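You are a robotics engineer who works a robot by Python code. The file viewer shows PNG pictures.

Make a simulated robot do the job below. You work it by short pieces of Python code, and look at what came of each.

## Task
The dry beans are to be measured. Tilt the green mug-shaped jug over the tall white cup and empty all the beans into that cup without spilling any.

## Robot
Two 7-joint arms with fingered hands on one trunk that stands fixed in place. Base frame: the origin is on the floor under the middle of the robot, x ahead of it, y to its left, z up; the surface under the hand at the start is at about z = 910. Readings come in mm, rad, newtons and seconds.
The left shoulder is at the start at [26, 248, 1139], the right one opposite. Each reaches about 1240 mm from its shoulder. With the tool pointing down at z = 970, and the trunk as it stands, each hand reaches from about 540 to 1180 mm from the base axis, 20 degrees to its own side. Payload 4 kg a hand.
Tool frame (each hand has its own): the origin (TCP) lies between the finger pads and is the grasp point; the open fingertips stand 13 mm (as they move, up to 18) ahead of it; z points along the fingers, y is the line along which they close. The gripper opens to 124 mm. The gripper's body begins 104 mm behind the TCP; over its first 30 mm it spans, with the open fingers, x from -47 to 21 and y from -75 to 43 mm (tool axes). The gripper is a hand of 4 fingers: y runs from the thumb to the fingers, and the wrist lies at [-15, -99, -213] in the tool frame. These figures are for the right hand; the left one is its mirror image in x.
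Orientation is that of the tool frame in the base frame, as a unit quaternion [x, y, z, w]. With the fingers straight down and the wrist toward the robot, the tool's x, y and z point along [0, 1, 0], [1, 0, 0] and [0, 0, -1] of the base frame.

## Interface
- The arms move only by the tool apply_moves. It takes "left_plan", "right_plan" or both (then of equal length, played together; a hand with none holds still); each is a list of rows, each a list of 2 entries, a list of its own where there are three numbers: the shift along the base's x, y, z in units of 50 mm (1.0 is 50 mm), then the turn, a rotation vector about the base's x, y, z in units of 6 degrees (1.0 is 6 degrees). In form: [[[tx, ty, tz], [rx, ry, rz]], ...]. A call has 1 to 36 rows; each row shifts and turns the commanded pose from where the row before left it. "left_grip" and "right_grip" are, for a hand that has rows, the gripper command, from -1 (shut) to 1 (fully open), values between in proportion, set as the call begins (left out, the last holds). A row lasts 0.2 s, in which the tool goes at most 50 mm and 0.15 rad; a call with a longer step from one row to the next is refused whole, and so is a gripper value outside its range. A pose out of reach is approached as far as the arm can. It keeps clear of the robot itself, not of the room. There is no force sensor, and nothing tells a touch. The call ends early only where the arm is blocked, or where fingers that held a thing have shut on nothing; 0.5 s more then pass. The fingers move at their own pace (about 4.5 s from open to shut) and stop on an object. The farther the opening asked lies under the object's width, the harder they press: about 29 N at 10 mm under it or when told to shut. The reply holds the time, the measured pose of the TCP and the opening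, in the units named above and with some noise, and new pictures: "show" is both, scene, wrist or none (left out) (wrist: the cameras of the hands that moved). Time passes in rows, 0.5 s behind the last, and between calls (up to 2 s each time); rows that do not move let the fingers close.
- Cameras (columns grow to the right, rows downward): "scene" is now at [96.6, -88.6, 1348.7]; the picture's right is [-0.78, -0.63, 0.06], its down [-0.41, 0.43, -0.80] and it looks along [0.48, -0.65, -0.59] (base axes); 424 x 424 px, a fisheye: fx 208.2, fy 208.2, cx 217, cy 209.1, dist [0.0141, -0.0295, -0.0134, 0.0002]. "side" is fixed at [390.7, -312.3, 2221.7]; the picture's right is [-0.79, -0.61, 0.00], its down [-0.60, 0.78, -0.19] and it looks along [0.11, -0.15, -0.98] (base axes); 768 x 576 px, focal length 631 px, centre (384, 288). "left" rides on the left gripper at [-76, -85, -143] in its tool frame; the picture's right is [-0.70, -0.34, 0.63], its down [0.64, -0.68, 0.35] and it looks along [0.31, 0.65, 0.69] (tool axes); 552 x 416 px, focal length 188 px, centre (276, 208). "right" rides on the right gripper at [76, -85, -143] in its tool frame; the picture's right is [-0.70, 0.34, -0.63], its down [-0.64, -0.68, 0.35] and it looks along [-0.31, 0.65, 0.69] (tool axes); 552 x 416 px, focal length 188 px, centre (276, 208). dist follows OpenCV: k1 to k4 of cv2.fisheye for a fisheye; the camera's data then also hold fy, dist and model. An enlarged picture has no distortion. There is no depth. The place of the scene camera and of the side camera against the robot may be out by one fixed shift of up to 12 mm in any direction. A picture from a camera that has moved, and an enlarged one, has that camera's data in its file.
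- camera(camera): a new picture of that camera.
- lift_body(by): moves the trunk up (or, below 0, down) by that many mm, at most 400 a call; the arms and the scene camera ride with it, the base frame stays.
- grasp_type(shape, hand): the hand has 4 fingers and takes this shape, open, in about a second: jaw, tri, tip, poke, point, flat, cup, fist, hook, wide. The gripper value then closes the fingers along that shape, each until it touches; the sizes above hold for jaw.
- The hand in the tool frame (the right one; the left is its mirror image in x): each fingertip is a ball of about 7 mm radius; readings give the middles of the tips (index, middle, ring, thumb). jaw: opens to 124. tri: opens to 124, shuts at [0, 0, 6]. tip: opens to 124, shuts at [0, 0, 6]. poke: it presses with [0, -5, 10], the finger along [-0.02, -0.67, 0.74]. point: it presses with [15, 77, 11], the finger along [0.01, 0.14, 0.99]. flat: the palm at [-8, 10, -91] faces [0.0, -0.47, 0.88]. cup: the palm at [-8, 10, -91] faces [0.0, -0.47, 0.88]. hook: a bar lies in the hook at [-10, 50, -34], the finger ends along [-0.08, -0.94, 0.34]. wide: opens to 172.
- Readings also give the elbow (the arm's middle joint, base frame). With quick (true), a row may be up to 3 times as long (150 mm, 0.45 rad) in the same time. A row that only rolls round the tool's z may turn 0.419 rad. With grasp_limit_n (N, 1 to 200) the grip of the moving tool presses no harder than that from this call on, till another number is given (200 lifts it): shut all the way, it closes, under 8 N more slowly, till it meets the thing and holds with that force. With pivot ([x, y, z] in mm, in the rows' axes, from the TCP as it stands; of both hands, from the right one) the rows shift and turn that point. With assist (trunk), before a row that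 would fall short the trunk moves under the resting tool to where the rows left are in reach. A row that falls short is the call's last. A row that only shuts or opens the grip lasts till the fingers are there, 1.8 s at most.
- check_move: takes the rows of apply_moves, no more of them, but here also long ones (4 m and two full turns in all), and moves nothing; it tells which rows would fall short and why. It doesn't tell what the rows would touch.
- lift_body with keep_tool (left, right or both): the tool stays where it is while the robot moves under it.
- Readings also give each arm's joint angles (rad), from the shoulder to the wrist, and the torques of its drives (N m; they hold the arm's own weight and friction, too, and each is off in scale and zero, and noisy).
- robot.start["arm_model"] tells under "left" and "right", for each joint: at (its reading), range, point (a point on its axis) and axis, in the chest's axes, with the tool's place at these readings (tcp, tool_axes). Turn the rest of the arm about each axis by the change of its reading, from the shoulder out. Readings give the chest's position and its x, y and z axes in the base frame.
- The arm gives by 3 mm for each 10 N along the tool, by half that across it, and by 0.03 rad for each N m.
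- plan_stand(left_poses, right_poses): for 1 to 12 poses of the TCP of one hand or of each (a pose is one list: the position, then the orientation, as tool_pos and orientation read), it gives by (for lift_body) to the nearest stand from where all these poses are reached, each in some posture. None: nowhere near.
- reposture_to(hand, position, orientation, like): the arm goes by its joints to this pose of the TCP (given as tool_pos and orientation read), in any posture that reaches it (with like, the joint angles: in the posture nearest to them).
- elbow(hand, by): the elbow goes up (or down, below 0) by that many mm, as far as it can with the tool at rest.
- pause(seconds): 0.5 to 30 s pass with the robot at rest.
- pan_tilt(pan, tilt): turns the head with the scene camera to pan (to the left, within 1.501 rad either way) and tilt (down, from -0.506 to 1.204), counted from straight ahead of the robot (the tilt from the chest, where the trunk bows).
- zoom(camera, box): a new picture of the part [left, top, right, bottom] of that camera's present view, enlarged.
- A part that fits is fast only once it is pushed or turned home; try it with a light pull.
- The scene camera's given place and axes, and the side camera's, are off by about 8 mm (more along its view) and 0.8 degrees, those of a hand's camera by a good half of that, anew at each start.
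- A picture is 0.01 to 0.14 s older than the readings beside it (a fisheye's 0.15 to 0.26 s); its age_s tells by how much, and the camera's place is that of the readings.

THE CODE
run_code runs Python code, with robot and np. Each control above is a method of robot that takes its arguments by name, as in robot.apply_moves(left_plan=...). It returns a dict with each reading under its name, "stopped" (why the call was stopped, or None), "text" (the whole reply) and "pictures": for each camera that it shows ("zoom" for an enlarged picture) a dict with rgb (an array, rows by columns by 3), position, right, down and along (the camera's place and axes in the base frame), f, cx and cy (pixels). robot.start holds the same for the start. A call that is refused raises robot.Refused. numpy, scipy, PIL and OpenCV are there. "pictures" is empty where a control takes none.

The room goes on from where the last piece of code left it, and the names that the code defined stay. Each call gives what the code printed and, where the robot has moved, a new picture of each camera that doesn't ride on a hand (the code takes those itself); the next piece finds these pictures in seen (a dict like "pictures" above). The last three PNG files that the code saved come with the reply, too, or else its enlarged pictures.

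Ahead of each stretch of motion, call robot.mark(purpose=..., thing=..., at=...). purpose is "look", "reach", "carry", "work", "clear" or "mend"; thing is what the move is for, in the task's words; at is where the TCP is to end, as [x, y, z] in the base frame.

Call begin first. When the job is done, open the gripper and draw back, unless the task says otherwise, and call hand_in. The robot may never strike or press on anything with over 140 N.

Request:
begin()

```text
The code runs in /workdir/runs/start0.
time_s: 0.0
left_tool_pos: [632.0, -26.4, 1430.4]
left_orientation: [0.707, 0.707, 0.0, 0.0]
left_gripper_width: 123.8
left_shape: jaw
left_fingertips: [[-7.7, 69.5, 4.9], [9.3, 69.8, 5.1], [25.1, 70.5, 0.1], [-0.1, -68.6, 0.4]]
left_joint angles: [2.089, 0.323, -1.068, 1.574, 1.354, -1.995, 1.155]
left_joint torques: [42.12, 0.64, 12.12, -3.31, -0.79, 0.46, 0.02]
left_elbow: [473.8, 379.7, 1368.8]
right_tool_pos: [489.7, -575.6, 1399.1]
right_orientation: [0.707, 0.707, -0.001, 0.0]
right_gripper_width: 123.9
right_shape: jaw
right_fingertips: [[7.3, 69.2, 5.2], [-9.1, 69.1, 4.7], [-25.8, 70.3, 0.0], [0.3, -69.2, 1.4]]
right_joint angles: [1.911, 1.283, -0.763, 1.782, 1.55, -2.019, 0.447]
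right_joint torques: [20.3, -10.03, 9.19, -3.43, -0.29, 0.81, 0.32]
right_elbow: [186.6, -741.0, 1207.5]
trunk travel left (down, up): [-298.0, 180.0]
chest position: [-8.6, -4.3, 1139.7]
chest axes: [[0.9965, 0.0003, -0.083], [0.0, 1.0, 0.0035], [0.083, -0.0035, 0.9965]]
head pan, tilt: [-0.894, 0.583]
at 0 s; pictures: scene, side
```

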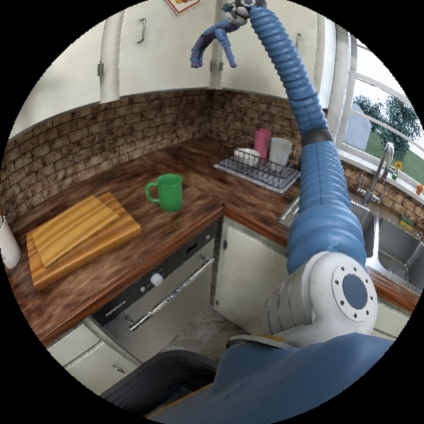

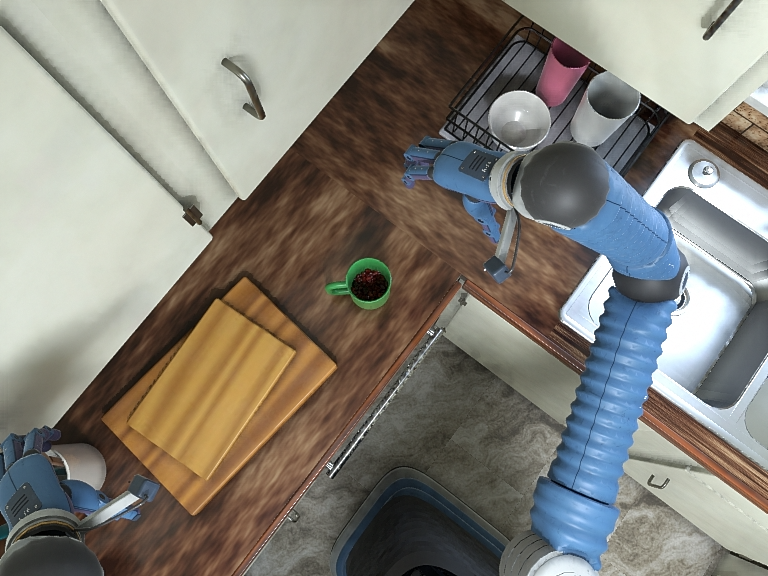

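```python
from PIL import Image
import json
def save(p,name): Image.fromarray(np.asarray(p['rgb']).astype(np.uint8)).save(name)
print(robot.start.keys())
print(json.dumps(robot.start['arm_model'],default=lambda o:np.asarray(o).tolist()))
for k,p in robot.start['pictures'].items():
    print(k,{a:b for a,b in p.items() if a!='rgb'})
z1=robot.zoom(camera='side',box=[310,235,420,325])
z2=robot.zoom(camera='side',box=[0,410,170,540])
z3=robot.zoom(camera='scene',box=[0,190,90,290])
for i,z in enumerate([z1,z2,z3]):
    p=z['pictures']['zoom']; save(p,f'z{i}.png'); print({a:b for a,b in p.items() if a!='rgb'},p['rgb'].shape)
```

```text
dict_keys(['stopped', 'text', 'time_s', 'left_tool_pos', 'left_orientation', 'left_gripper_width', 'left_shape', 'left_fingertips', 'left_joint angles', 'left_joint torques', 'left_elbow', 'right_tool_pos', 'right_orientation', 'right_gripper_width', 'right_shape', 'right_fingertips', 'right_joint angles', 'right_joint torques', 'right_elbow', 'trunk travel left (down, up)', 'chest position', 'chest axes', 'head pan, tilt', 'pictures', 'arm_model'])
{"left": {"at": [2.08881, 0.32271, -1.06884, 1.57429, 1.35438, -1.99509, 1.15558], "range": [[-1.15192, 2.96706], [-0.40143, 2.56563], [-2.56563, 2.56563], [0.03491, 2.51327], [-2.86234, 2.86234], [-2.00713, 2.00713], [-3.00197, 3.00197]], "point": [[35.1, 166.8, 1.2], [35.2, 252.1, 0.9], [163.4, 301.8, 74.5], [462.7, 387.4, 266.7], [492.4, 271.4, 369.6], [491.7, 0.3, 551.4], [528.4, 0.0, 510.5]], "axis": [[-0.0003, -1.0, 0.0035], [-0.4988, 0.0032, 0.8667], [-0.8221, -0.3185, -0.4719], [0.5694, -0.459, -0.682], [0.0022, 0.8305, -0.557], [-0.6807, -0.4068, -0.6092], [-0.6685, 0.0048, 0.7437]], "slides": [false, false, false, false, false, false, false], "tcp": [608.8, -16.0, 347.6], "tool_axes": [[0.0005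, 1.0, -0.0061], [0.9963, 0.0, 0.0863], [0.0863, -0.0061, -0.9962]]}, "right": {"at": [1.91166, 1.28317, -0.76271, 1.78146, 1.5502, -2.01952, 0.44733], "range": [[-1.15192, 2.96706], [-0.40143, 2.56563], [-2.56563, 2.56563], [0.03491, 2.51327], [-2.86234, 2.86234], [-2.00713, 2.00713], [-3.00197, 3.00197]], "point": [[35.0, -158.7, 2.3], [35.0, -244.0, 2.6], [76.6, -393.6, 18.1], [187.5, -735.3, 87.3], [248.3, -707.3, 230.3], [351.1, -578.4, 512.0], [387.9, -578.6, 471.0]], "axis": [[-0.0003, -1.0, 0.0035], [0.3382, -0.0034, -0.9411], [0.2666, -0.9587, 0.0993], [-0.8861, -0.2033, 0.4165], [0.3149, 0.3951, 0.863], [0.3217, -0.8999, 0.2946], [0.668, -0.0048, -0.7442]], "slides": [false, false, false, false, false, false, false], "tcp": [468.1, -564.7, 307.9], "tool_axes": [[0.0003, 1.0, -0.0062], [0.9963, 0.0002, 0.0856], [0.0856, -0.0062, -0.9963]]}}
scene {'position': array([  96.6,  -88.6, 1348.7]), 'right': array([-0.7761, -0.6275,  0.0624]), 'down': array([-0.4136,  0.4318, -0.8016]), 'along': array([ 0.476 , -0.6479, -0.5946]), 'f': 208.2, 'cx': 217.0, 'cy': 209.1, 'fy': 208.2, 'dist': array([ 0.0141, -0.0295, -0.0134,  0.0002]), 'model': 'fisheye', 'age_s': 0.222}
right {'position': array([ 404. , -499.3, 1541.6]), 'right': array([ 0.3397, -0.6961,  0.6324]), 'down': array([-0.6813, -0.6457, -0.3447]), 'along': array([ 0.6484, -0.3138, -0.6937]), 'f': 187.8, 'cx': 276.0, 'cy': 208.0, 'age_s': 0.102}
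left {'position': array([ 548.3, -104.3, 1573.2]), 'right': array([-0.3385, -0.6965, -0.6327]), 'down': array([-0.6823,  0.6447, -0.3447]), 'along': array([ 0.648 ,  0.315 , -0.6934]), 'f': 187.8, 'cx': 276.0, 'cy': 208.0, 'age_s': 0.102}
side {'position': array([ 390.7, -312.3, 2221.7]), 'right': array([-0.794, -0.608,  0.   ]), 'down': array([-0.5971,  0.7798, -0.1881]), 'along': array([ 0.1143, -0.1493, -0.9822]), 'f': 630.8, 'cx': 384.0, 'cy': 288.0, 'age_s': 0.109}
{'position': array([ 390.7, -312.3, 2221.7]), 'right': array([-0.794, -0.608,  0.   ]), 'down': array([-0.5971,  0.7798, -0.1881]), 'along': array([ 0.1143, -0.1493, -0.9822]), 'f': 4037.3, 'cx': 505.6, 'cy': 339.2, 'age_s': 0.109} (576, 768, 3)
{'position': array([ 390.7, -312.3, 2221.7]), 'right': array([-0.794, -0.608,  0.   ]), 'down': array([-0.5971,  0.7798, -0.1881]), 'along': array([ 0.1143, -0.1493, -0.9822]), 'f': 2795.1, 'cx': 1701.4, 'cy': -540.6, 'age_s': 0.109} (576, 768, 3)
{'position': array([  96.6,  -88.6, 1348.7]), 'right': array([-0.7761, -0.6275,  0.0624]), 'down': array([-0.4136,  0.4318, -0.8016]), 'along': array([ 0.476 , -0.6479, -0.5946]), 'f': 183.0, 'cx': 392.2, 'cy': 31.4, 'age_s': 0.222} (424, 424, 3)
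at 0 s; pictures: z0.png, z1.png, z2.png
```

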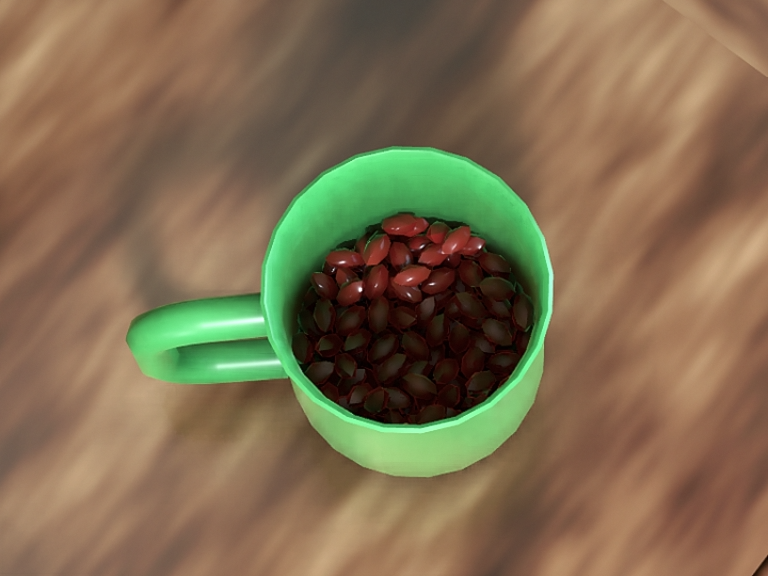

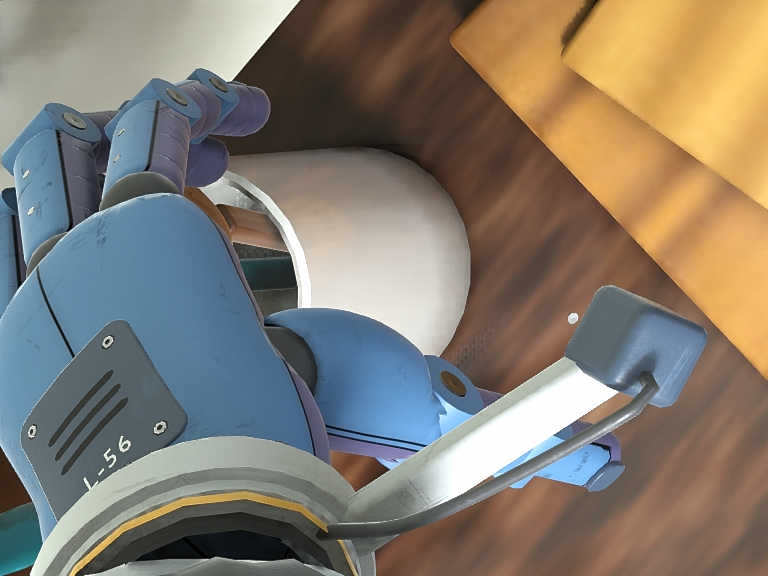

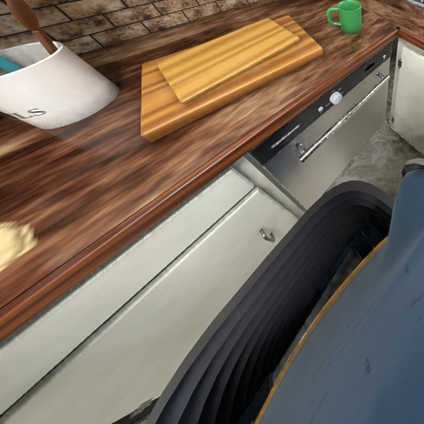

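```python
Z={}
Z['side_mug']=z1['pictures']['zoom']
Z['side_rack']=robot.zoom(camera='side',box=[430,0,690,195])['pictures']['zoom']
Z['scene_rack']=robot.zoom(camera='scene',box=[212,110,312,210])['pictures']['zoom']
Z['scene_mug']=robot.zoom(camera='scene',box=[130,158,200,228])['pictures']['zoom']
for k in ['side_rack','scene_rack','scene_mug']:
    p=Z[k]; im=Image.fromarray(p['rgb'].astype(np.uint8))
    if im.size[0]<500: im=im.resize((im.size[0]*2,im.size[1]*2),Image.LANCZOS)
    im.save(k+'.png'); print(k,{a:b for a,b in p.items() if a!='rgb'})
```

```text
side_rack {'position': array([ 390.7, -312.3, 2221.7]), 'right': array([-0.794, -0.608,  0.   ]), 'down': array([-0.5971,  0.7798, -0.1881]), 'along': array([ 0.1143, -0.1493, -0.9822]), 'f': 1863.4, 'cx': -135.9, 'cy': 850.7, 'age_s': 0.109}
scene_rack {'position': array([  96.6,  -88.6, 1348.7]), 'right': array([-0.7761, -0.6275,  0.0624]), 'down': array([-0.4136,  0.4318, -0.8016]), 'along': array([ 0.476 , -0.6479, -0.5946]), 'f': 751.4, 'cx': 20.0, 'cy': 420.4, 'age_s': 0.222}
scene_mug {'position': array([  96.6,  -88.6, 1348.7]), 'right': array([-0.7761, -0.6275,  0.0624]), 'down': array([-0.4136,  0.4318, -0.8016]), 'along': array([ 0.476 , -0.6479, -0.5946]), 'f': 1141.8, 'cx': 517.2, 'cy': 308.5, 'age_s': 0.222}
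at 0 s; pictures: side_rack.png, scene_rack.png, scene_mug.png
```

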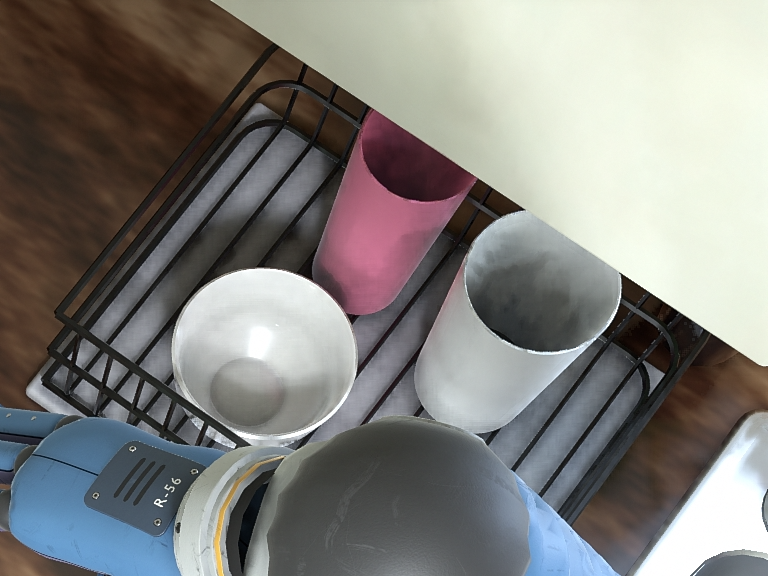

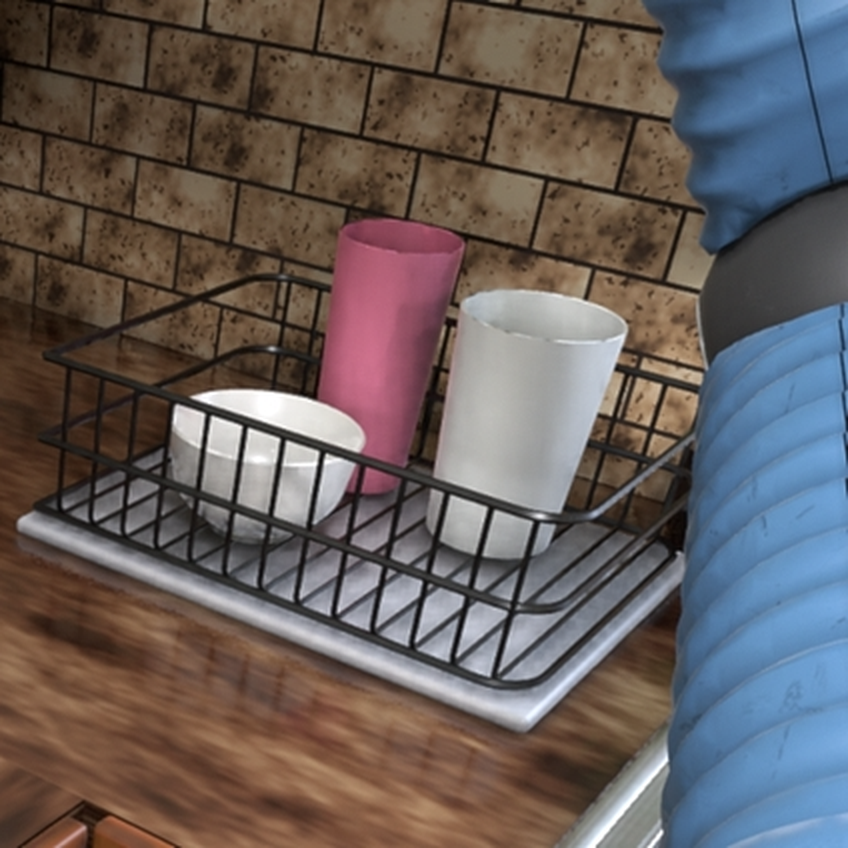

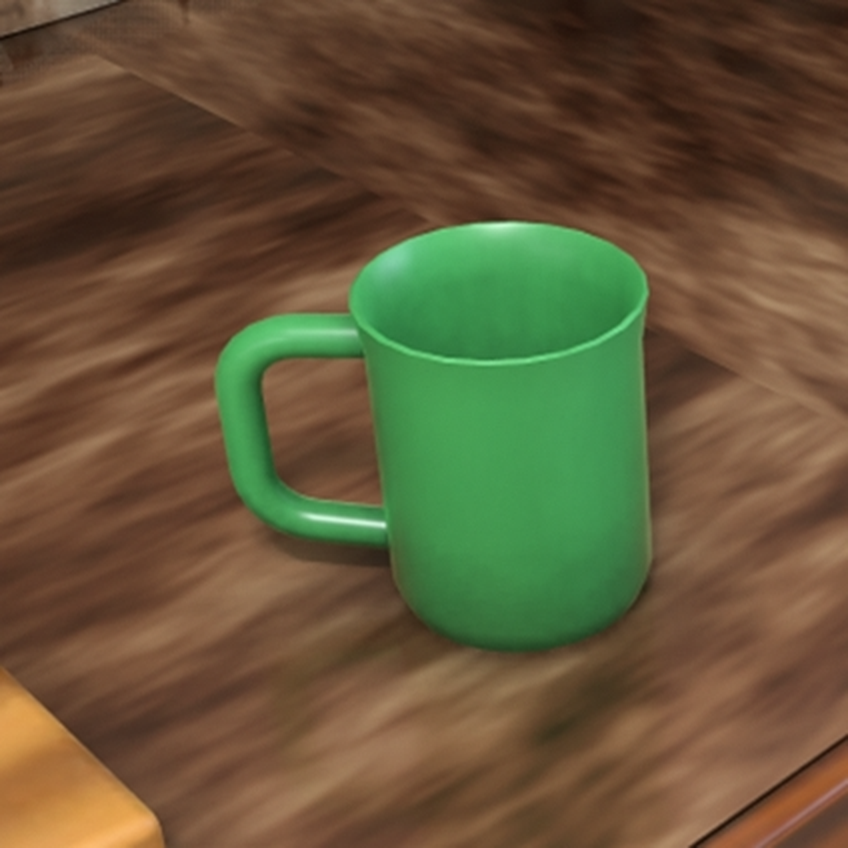

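```python
Z['right0']=robot.camera(camera='right')['pictures']['right']
Z['left0']=robot.camera(camera='left')['pictures']['left']
for k in ['right0','left0']:
    p=Z[k]; im=Image.fromarray(p['rgb'].astype(np.uint8))
    im=im.resize((im.size[0]*2,im.size[1]*2),Image.LANCZOS)
    im.save(k+'.png'); print(k,{a:b for a,b in p.items() if a!='rgb'})
Z['scene0']=robot.camera(camera='scene')['pictures']['scene']
Z['side0']=robot.camera(camera='side')['pictures']['side']
Image.fromarray(Z['scene0']['rgb'].astype(np.uint8)).resize((1272,1272),Image.LANCZOS).save('scene0.png')
```

```text
right0 {'position': array([ 404. , -499.3, 1541.6]), 'right': array([ 0.3397, -0.6961,  0.6324]), 'down': array([-0.6813, -0.6457, -0.3447]), 'along': array([ 0.6484, -0.3138, -0.6937]), 'f': 187.8, 'cx': 276.0, 'cy': 208.0, 'age_s': 0.102}
left0 {'position': array([ 548.3, -104.3, 1573.2]), 'right': array([-0.3385, -0.6965, -0.6327]), 'down': array([-0.6823,  0.6447, -0.3447]), 'along': array([ 0.648 ,  0.315 , -0.6934]), 'f': 187.8, 'cx': 276.0, 'cy': 208.0, 'age_s': 0.102}
at 0 s; pictures: right0.png, left0.png, scene0.png
```

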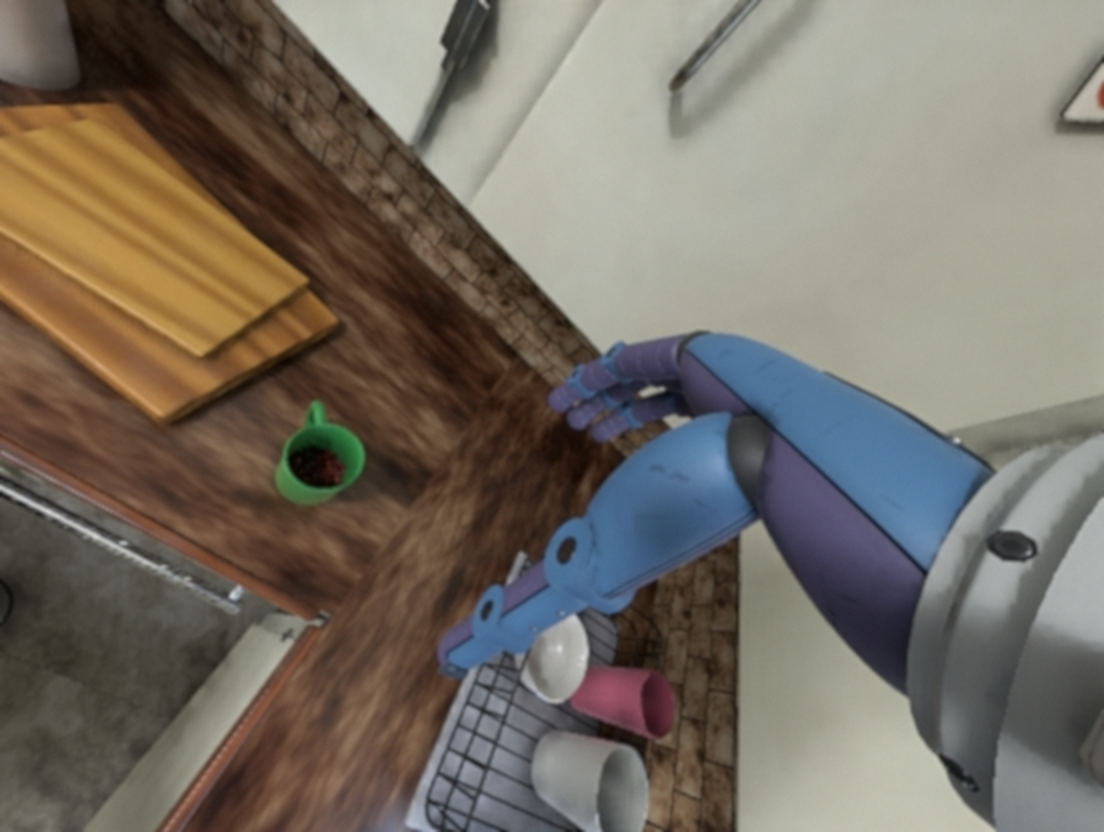

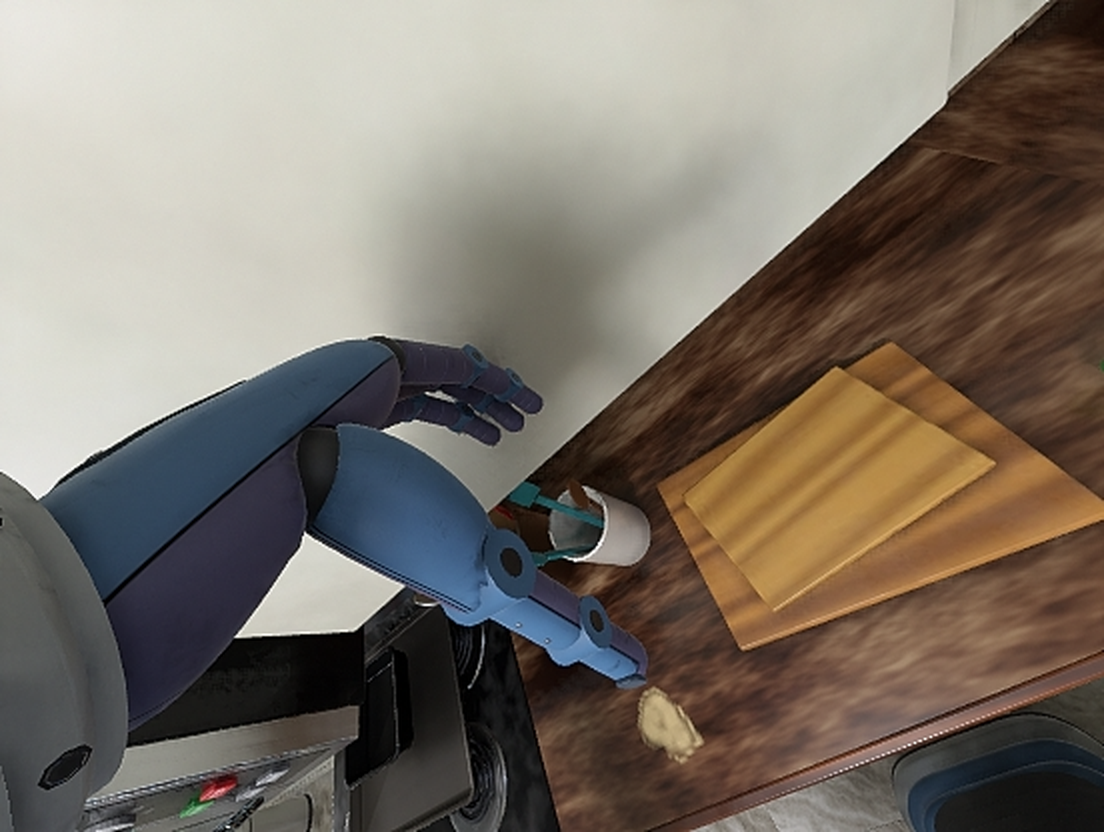

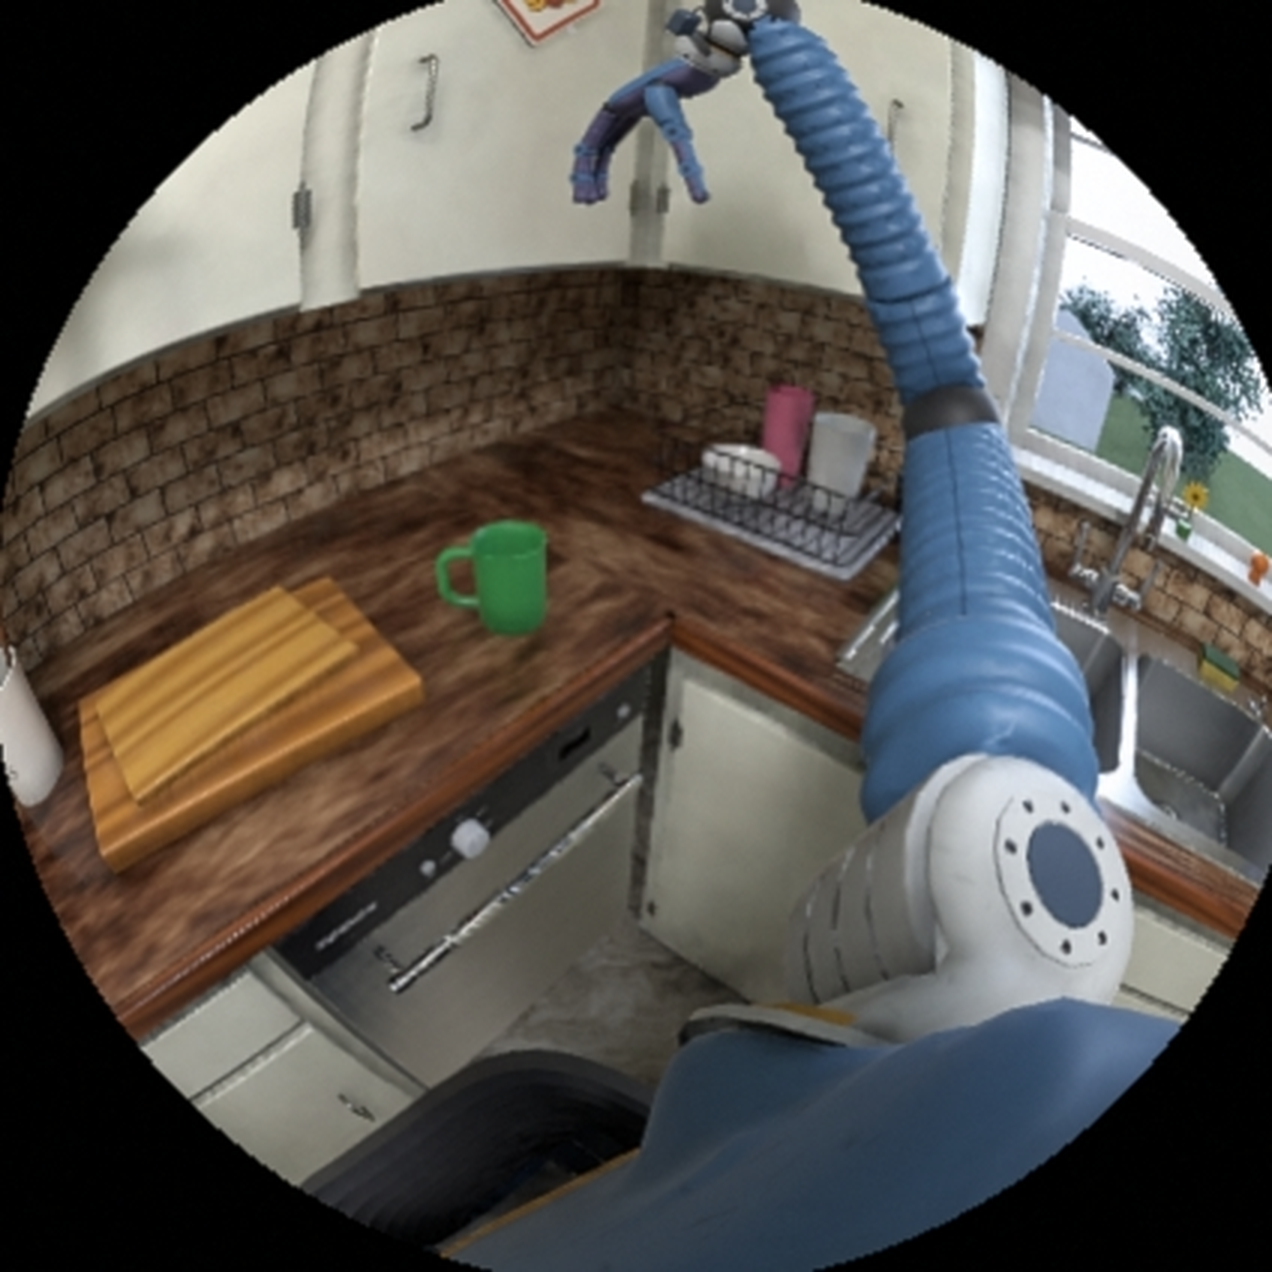

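```python
import cv2
from scipy.optimize import least_squares
from scipy.spatial.transform import Rotation as Rot, Slerp
def proj(p,X):
    X=np.atleast_2d(X)-p['position']
    x,y,z=X@p['right'],X@p['down'],X@p['along']
    if p.get('model')=='fisheye':
        r=np.hypot(x,y); th=np.arctan2(r,z); k=p['dist']
        td=th*(1+k[0]*th**2+k[1]*th**4+k[2]*th**6+k[3]*th**8)
        return np.c_[p['cx']+p['f']*td*x/r,p['cy']+p['fy']*td*y/r]
    return np.c_[p['cx']+p['f']*x/z,p['cy']+p['f']*y/z]
def ray(p,u,v):
    a,b=(u-p['cx'])/p['f'],(v-p['cy'])/p['f']
    if p.get('model')=='fisheye':
        td=np.hypot(a,b);k=p['dist'];th=td
        for _ in range(30): th=td/(1+k[0]*th**2+k[1]*th**4+k[2]*th**6+k[3]*th**8)
        d=np.sin(th)*(a*p['right']+b*p['down'])/td+np.cos(th)*p['along']
    else: d=a*p['right']+b*p['down']+p['along']
    return d/np.linalg.norm(d)
def onz(p,u,v,z):
    d=ray(p,u,v); return p['position']+d*(z-p['position'][2])/d[2]
def tri(obs):
    A=np.zeros((3,3));b=np.zeros(3)
    for p,u,v in obs:
        d=ray(p,u,v);M=np.eye(3)-np.outer(d,d);A+=M;b+=M@p['position']
    X=np.linalg.solve(A,b)
    return X.round(1),[round(float(np.linalg.norm(np.cross(X-p['position'],ray(p,u,v)))),1) for p,u,v in obs]
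def fitc(p,pts,z):
    P=np.array([onz(p,u,v,z)[:2] for u,v in pts])
    r=least_squares(lambda q:np.linalg.norm(P-q[:2],axis=1)-q[2],[*P.mean(0),40])
    return r.x.round(1),round(float(np.std(r.fun)),2)
np.set_printoptions(suppress=True,precision=3,linewidth=150)
mug_side=[(410,147),(552,280),(420,432),(262,290),(297,198),(525,200),(520,375),(305,383)]
mug_scene=np.array([(350,298),(380,255),(440,230),(510,221),(580,232),(630,257),(648,290),(625,330),(570,357),(490,365),(420,357),(372,335)])/2
for z in [1000,1010,1020,1030,1040]:
    print(z,fitc(Z['side_mug'],mug_side,z),fitc(Z['scene_mug'],mug_scene,z))
cup_side=[(464,270),(478,235),(510,213),(621,285),(608,322),(575,348),(535,352),(490,330),(470,300)]
cup_scene=np.array([(460,305),(480,293),(520,289),(570,296),(610,310),(627,326),(610,340),(570,343),(520,337),(480,324)])/2
for z in [1050,1060,1070,1080,1090,1100]:
    print(z,fitc(Z['side_rack'],cup_side,z),fitc(Z['scene_rack'],cup_scene,z))
print('counter corner',tri([(Z['side0'],461,279),(Z['scene0'],671/3,616/3),(Z['right0'],322/2,617/2)]))
print('board corner',tri([(Z['side0'],336,364),(Z['scene0'],421/3,681/3),(Z['right0'],162/2,417/2)]))
print('board corner2',tri([(Z['side0'],245,278),(Z['scene0'],329/3,578/3),(Z['right0'],343/2,321/2),(Z['left0'],891/2,342/2)]))
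print('tray corner',tri([(Z['side_rack'],27,390),(Z['scene_rack'],17/2,522/2),(Z['right0'],522/2,553/2)]))
print('rack top corner',tri([(Z['side_rack'],57,314),(Z['scene_rack'],46/2,356/2)]))
```

```text
1000 (array([ 566.7, -492.9,   44.7]), 0.6) (array([ 601.7, -485.7,   45.4]), 0.65)
1010 (array([ 565.3, -491.4,   44.3]), 0.59) (array([ 587.3, -474.3,   44.1]), 0.63)
1020 (array([ 563.8, -489.9,   44. ]), 0.59) (array([ 572.8, -462.9,   42.8]), 0.62)
1030 (array([ 562.4, -488.4,   43.6]), 0.58) (array([ 558.3, -451.5,   41.5]), 0.6)
1040 (array([ 561. , -486.9,   43.2]), 0.58) (array([ 543.8, -440.1,   40.2]), 0.58)
1050 (array([  401.1, -1084.8,    53. ]), 0.39) (array([  464.1, -1116.3,    56.9]), 1.67)
1060 (array([  401.1, -1078.3,    52.6]), 0.39) (array([  451.8, -1081.9,    55. ]), 1.62)
1070 (array([  401. , -1071.7,    52.1]), 0.39) (array([  439.5, -1047.5,    53.1]), 1.56)
1080 (array([  400.9, -1065.1,    51.7]), 0.38) (array([  427.2, -1013.1,    51.2]), 1.5)
1090 (array([  400.8, -1058.5,    51.2]), 0.38) (array([ 414.9, -978.7,   49.3]), 1.45)
1100 (array([  400.7, -1051.9,    50.8]), 0.38) (array([ 402.6, -944.3,   47.4]), 1.39)
counter corner (array([ 439. , -617.3,  905.9]), [16.8, 13.8, 3.2])
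board corner (array([ 531.2, -316. ,  937.1]), [12.1, 10.4, 4.4])
board corner2 (array([ 799.4, -342.9,  931.5]), [15.6, 10.5, 8.4, 5.1])
tray corner (array([ 673.6, -852.8,  913.8]), [18.1, 20.4, 2.6])
rack top corner (array([ 666.8, -861.3, 1027.7]), [18.5, 18.5])
at 0 s; pictures: none, as the robot has not moved
```

```python
S=robot.start
def toolT(s,h): return np.array(s[h+'_tool_pos'],float),Rot.from_quat(s[h+'_orientation']).as_matrix()
def tips(s,h):
    p,R=toolT(s,h); return p+np.array(s[h+'_fingertips'])@R.T
def zoomat(cam,base,X,w):
    uv=proj(base,X)[0]; H,W=base['rgb'].shape[:2]; h=w*H/W
    l=np.clip(uv[0]-w/2,0,W-w); t=np.clip(uv[1]-h/2,0,H-h)
    return robot.zoom(camera=cam,box=[int(l),int(t),int(l+w),int(t+h)])['pictures']['zoom']
def show(p,name,pts=None,sc=None,curves=None,grid=False):
    im=p['rgb'].astype(np.uint8)
    if sc is None: sc=2 if im.shape[1]<600 else 1
    im=cv2.resize(im,None,fx=sc,fy=sc,interpolation=cv2.INTER_CUBIC).copy()
    if pts is not None:
        for u,v in proj(p,pts)*sc: cv2.drawMarker(im,(int(round(u)),int(round(v))),(255,0,0),cv2.MARKER_CROSS,9,1)
    for c in curves or []:
        for u,v in proj(p,c)*sc:
            if abs(u)<1e4 and abs(v)<1e4: cv2.circle(im,(int(round(u)),int(round(v))),1,(255,255,0),-1)
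    Image.fromarray(im).save(name+'.png')
tr=tips(S,'right')
Z['side_hand']=zoomat('side',Z['side0'],tr.mean(0)+[-30,0,0],150)
Z['scene_hand']=zoomat('scene',Z['scene0'],tr.mean(0)+[-30,0,0],70)
Z['right_hand']=zoomat('right',Z['right0'],tr.mean(0)+[-30,0,0],240)
for k in ['side_hand','scene_hand','right_hand']:
    show(Z[k],k,tr); print(k,proj(Z[k],tr).round(1), Z[k]['f'])
```

```text
side_hand [[165.  195.8]
 [201.8 149.7]
 [236.   94.4]
 [597.6 472.6]] 3215.6
scene_hand [[137.3 257.7]
 [151.7 259.5]
 [164.6 254.4]
 [290.3 252. ]] 640.8
right_hand [[299.   91. ]
 [320.8 111.2]
 [348.3 126.6]
 [181.  391.2]] 431.6
at 0 s; pictures: side_hand.png, scene_hand.png, right_hand.png
```

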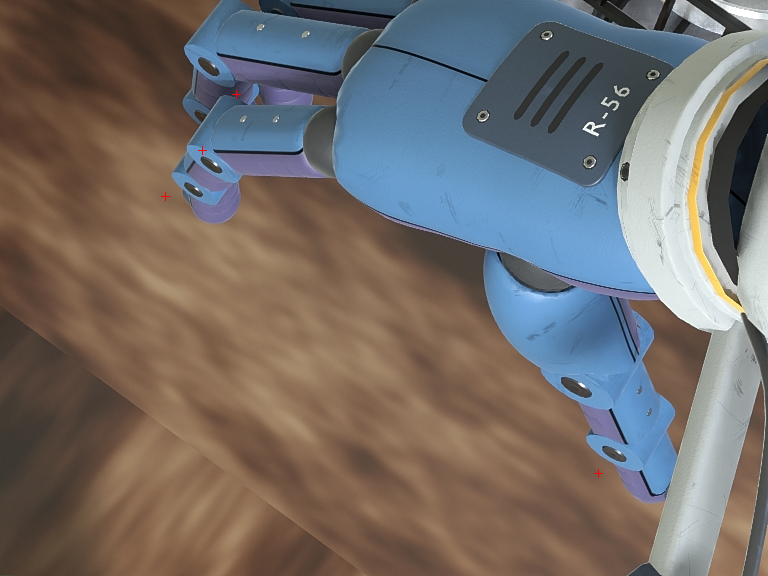

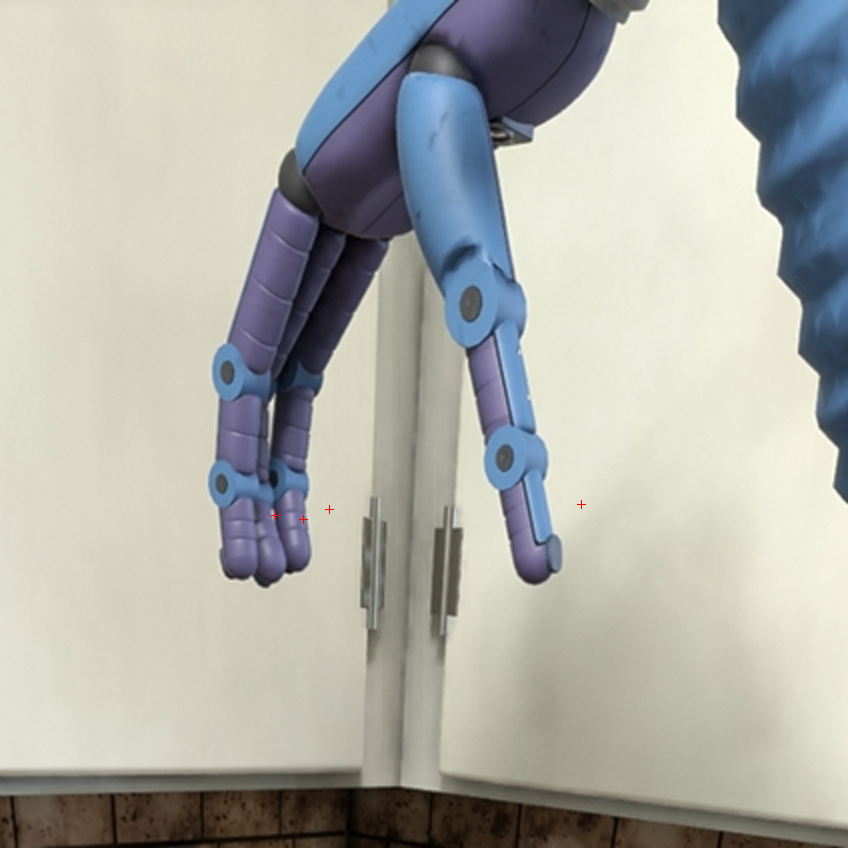

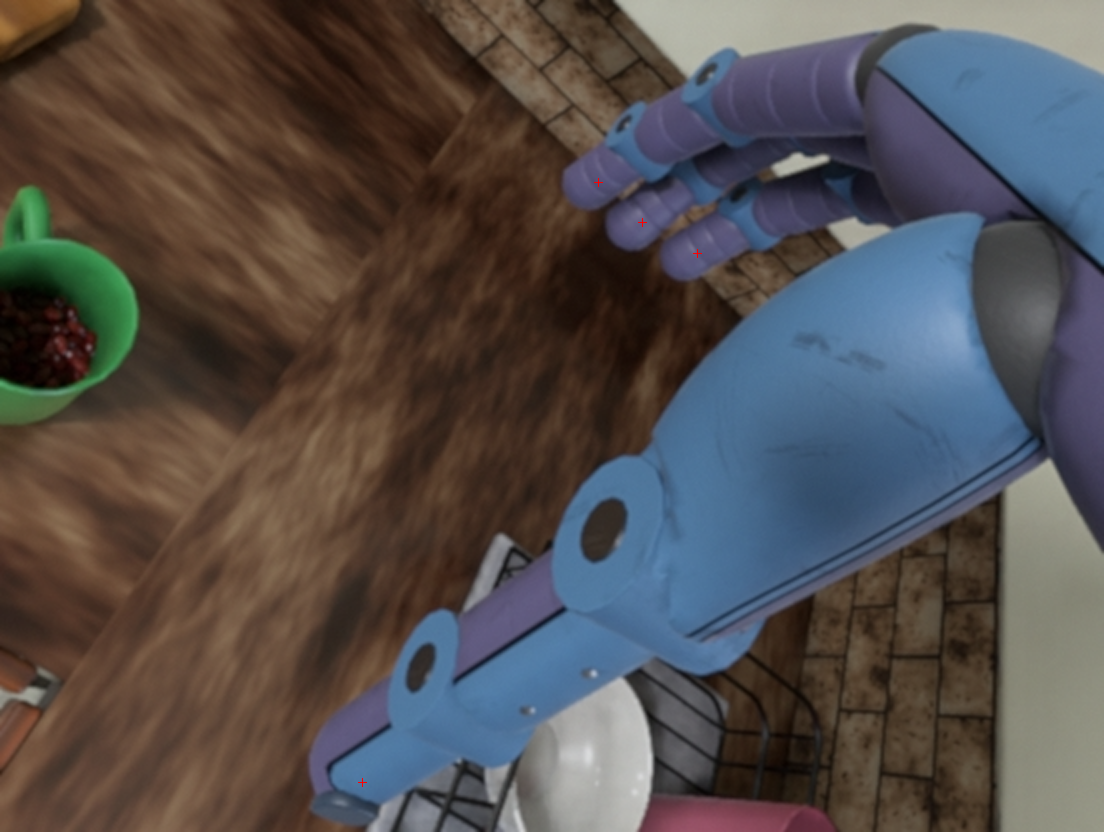

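```python
Z['side_b']=zoomat('side',Z['side0'],np.array([600,-330,930]),420)
Z['scene_b']=zoomat('scene',Z['scene0'],np.array([550,-470,930]),140)
Z['right_b']=zoomat('right',Z['right0'],np.array([600,-440,930]),240)
for k in ['side_b','scene_b','right_b']:
    show(Z[k],k,sc=2 if k!='scene_b' else 3); print(k,Z[k]['f'])
```

```text
side_b 1153.5
scene_b 544.5
right_b 431.6
at 0 s; pictures: side_b.png, scene_b.png, right_b.png
```

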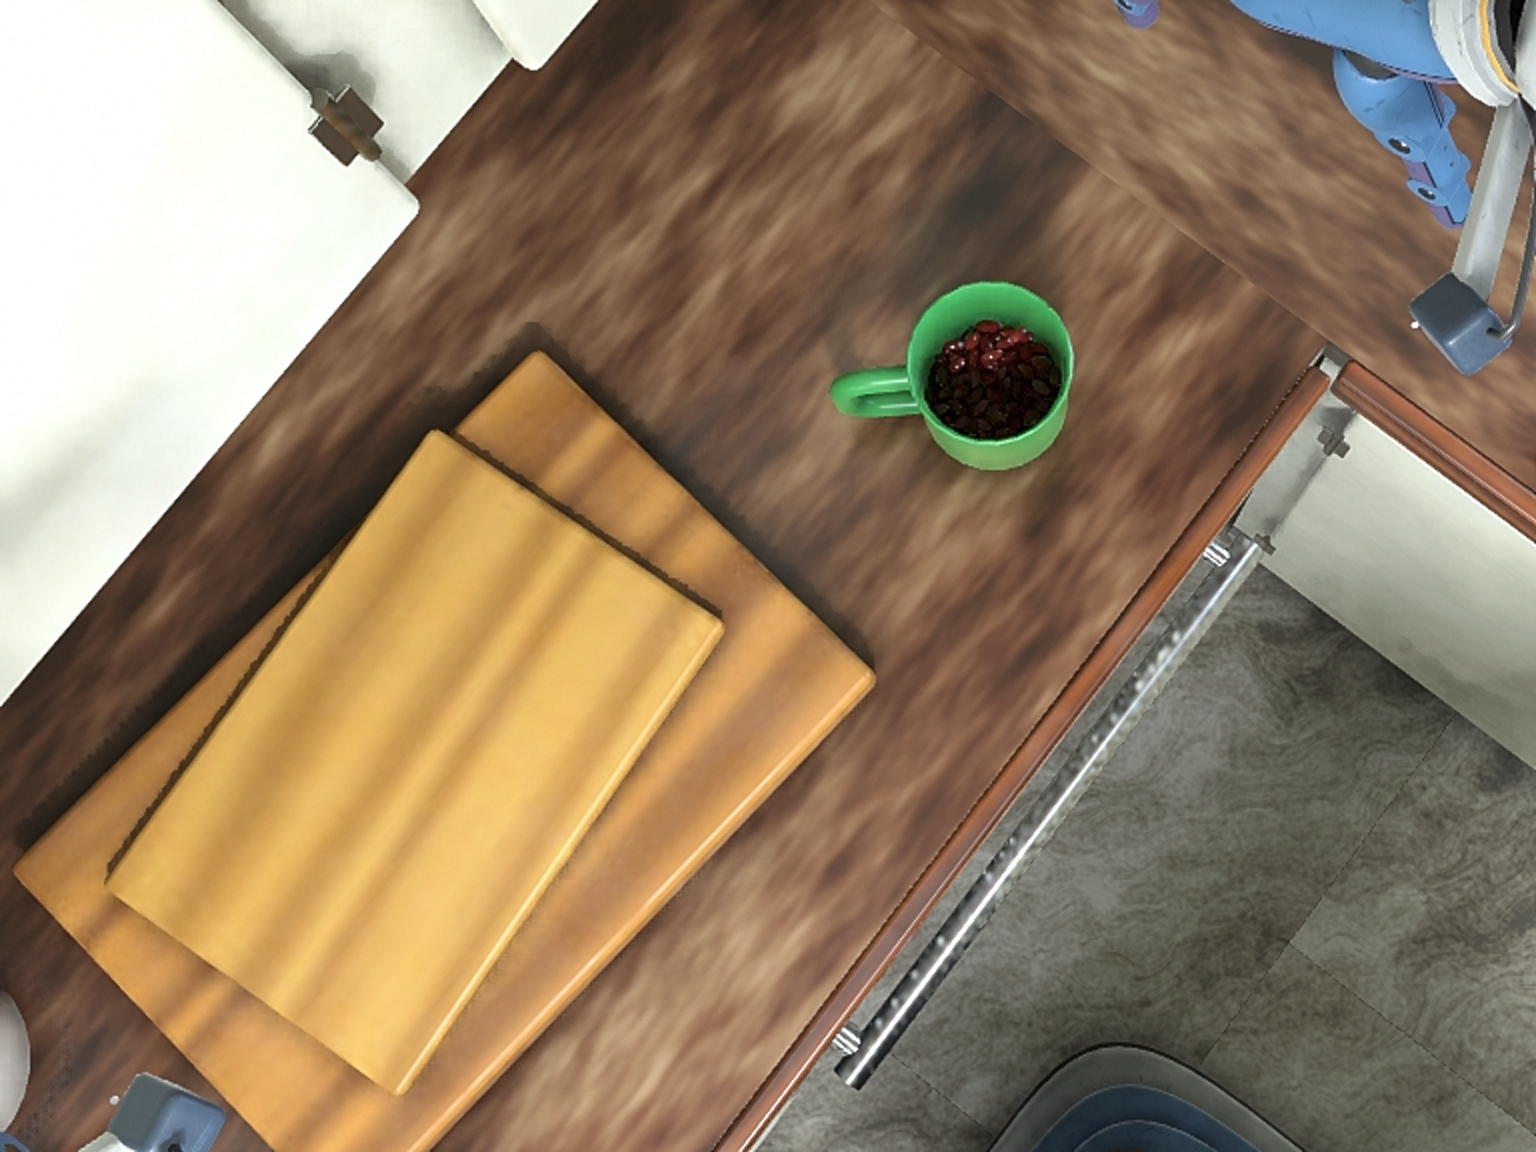

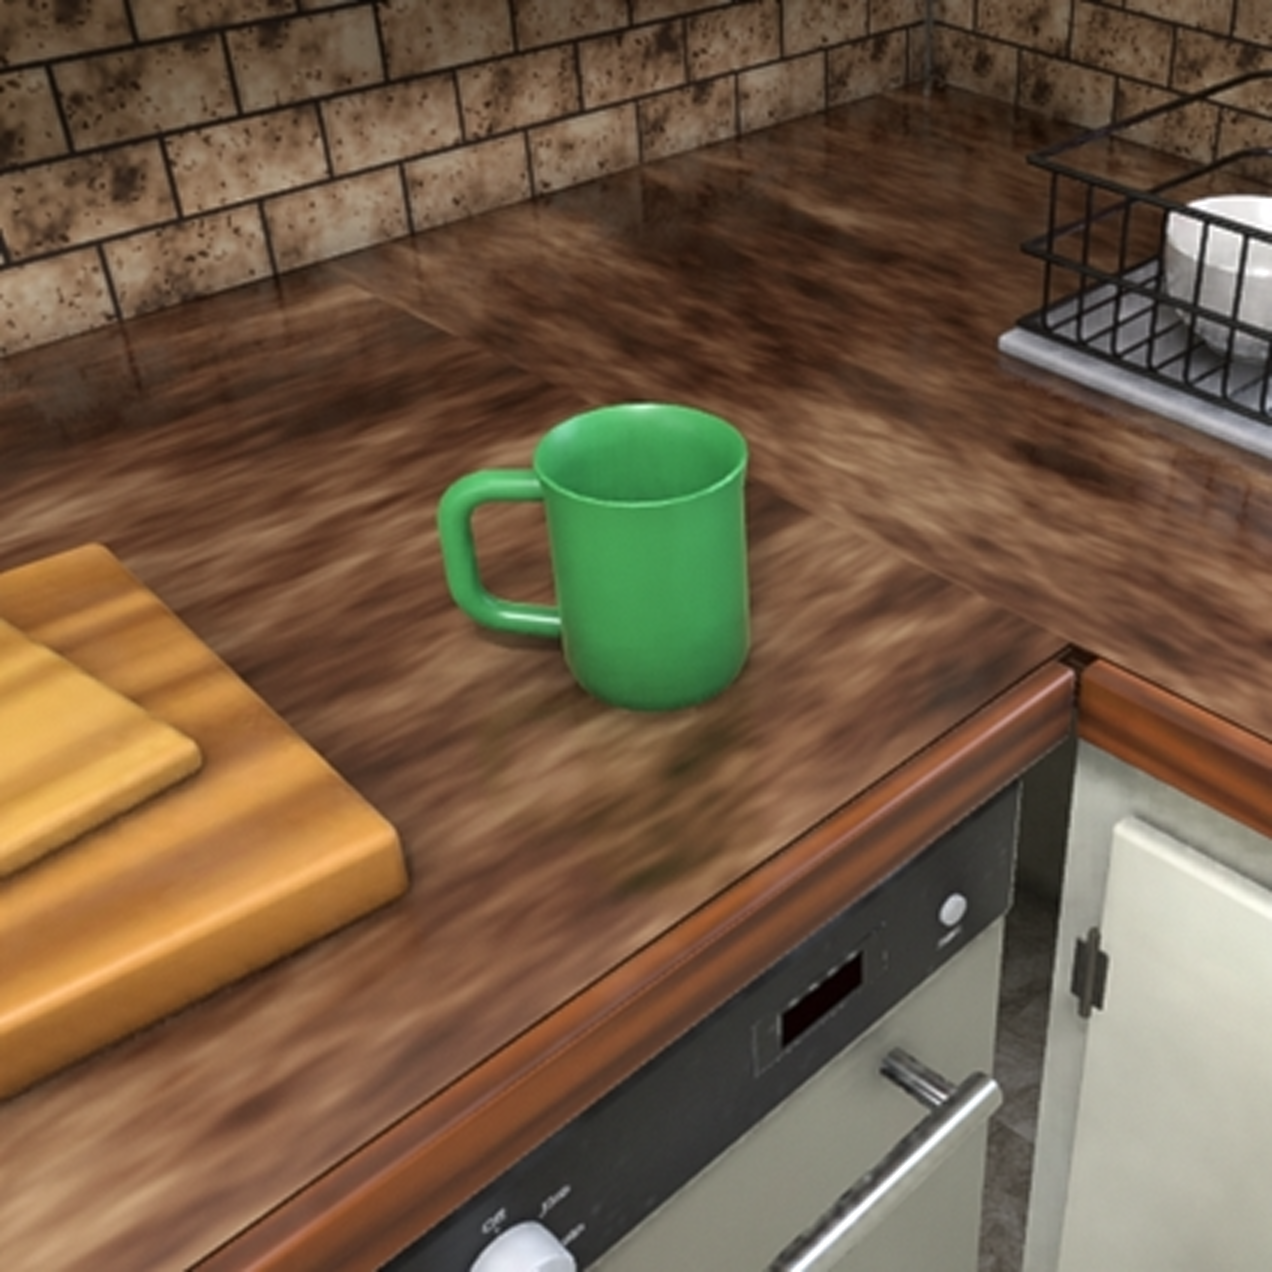

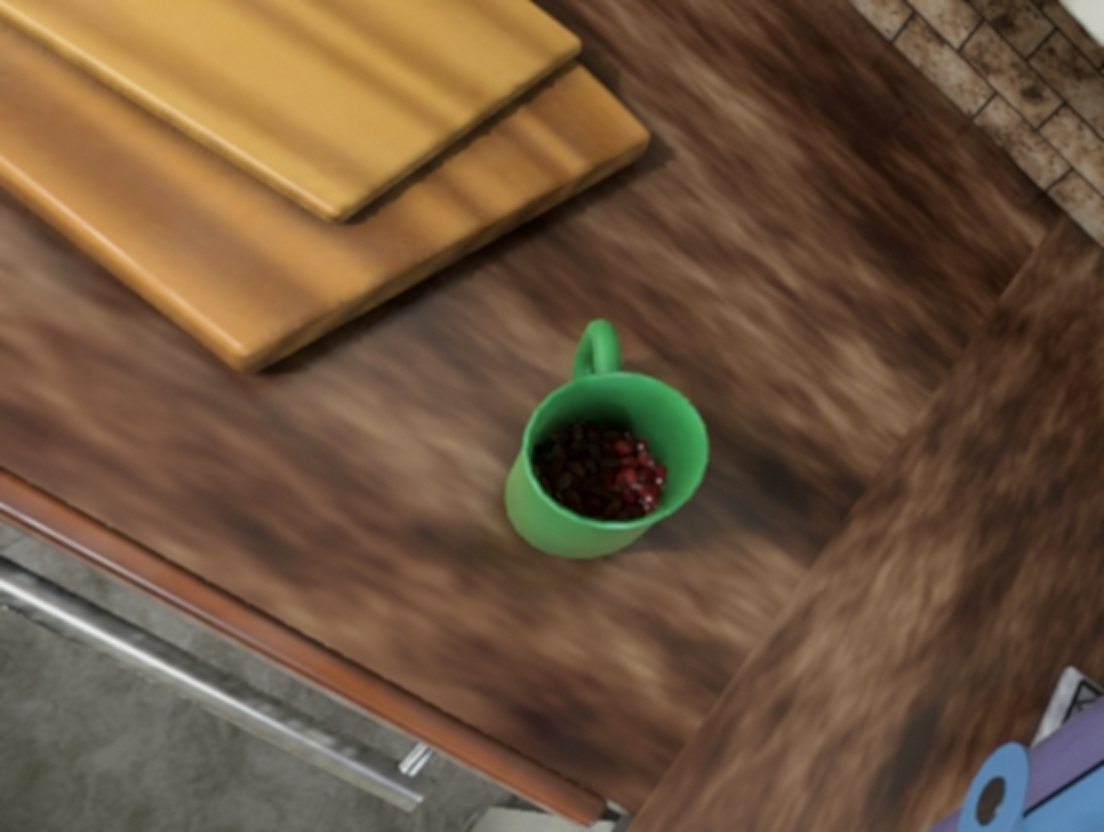

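```python
Z['right_rack']=robot.zoom(camera='right',box=[190,266,389,416])['pictures']['zoom']
tl=tips(S,'left')
Z['side_lhand']=z2['pictures']['zoom']
Z['left_b']=robot.zoom(camera='left',box=[220,130,552,380])['pictures']['zoom']
show(Z['right_rack'],'right_rack'); show(Z['side_lhand'],'side_lhand',tl); show(Z['left_b'],'left_b',tl)
```

```text
at 0 s; pictures: right_rack.png, side_lhand.png, left_b.png
```

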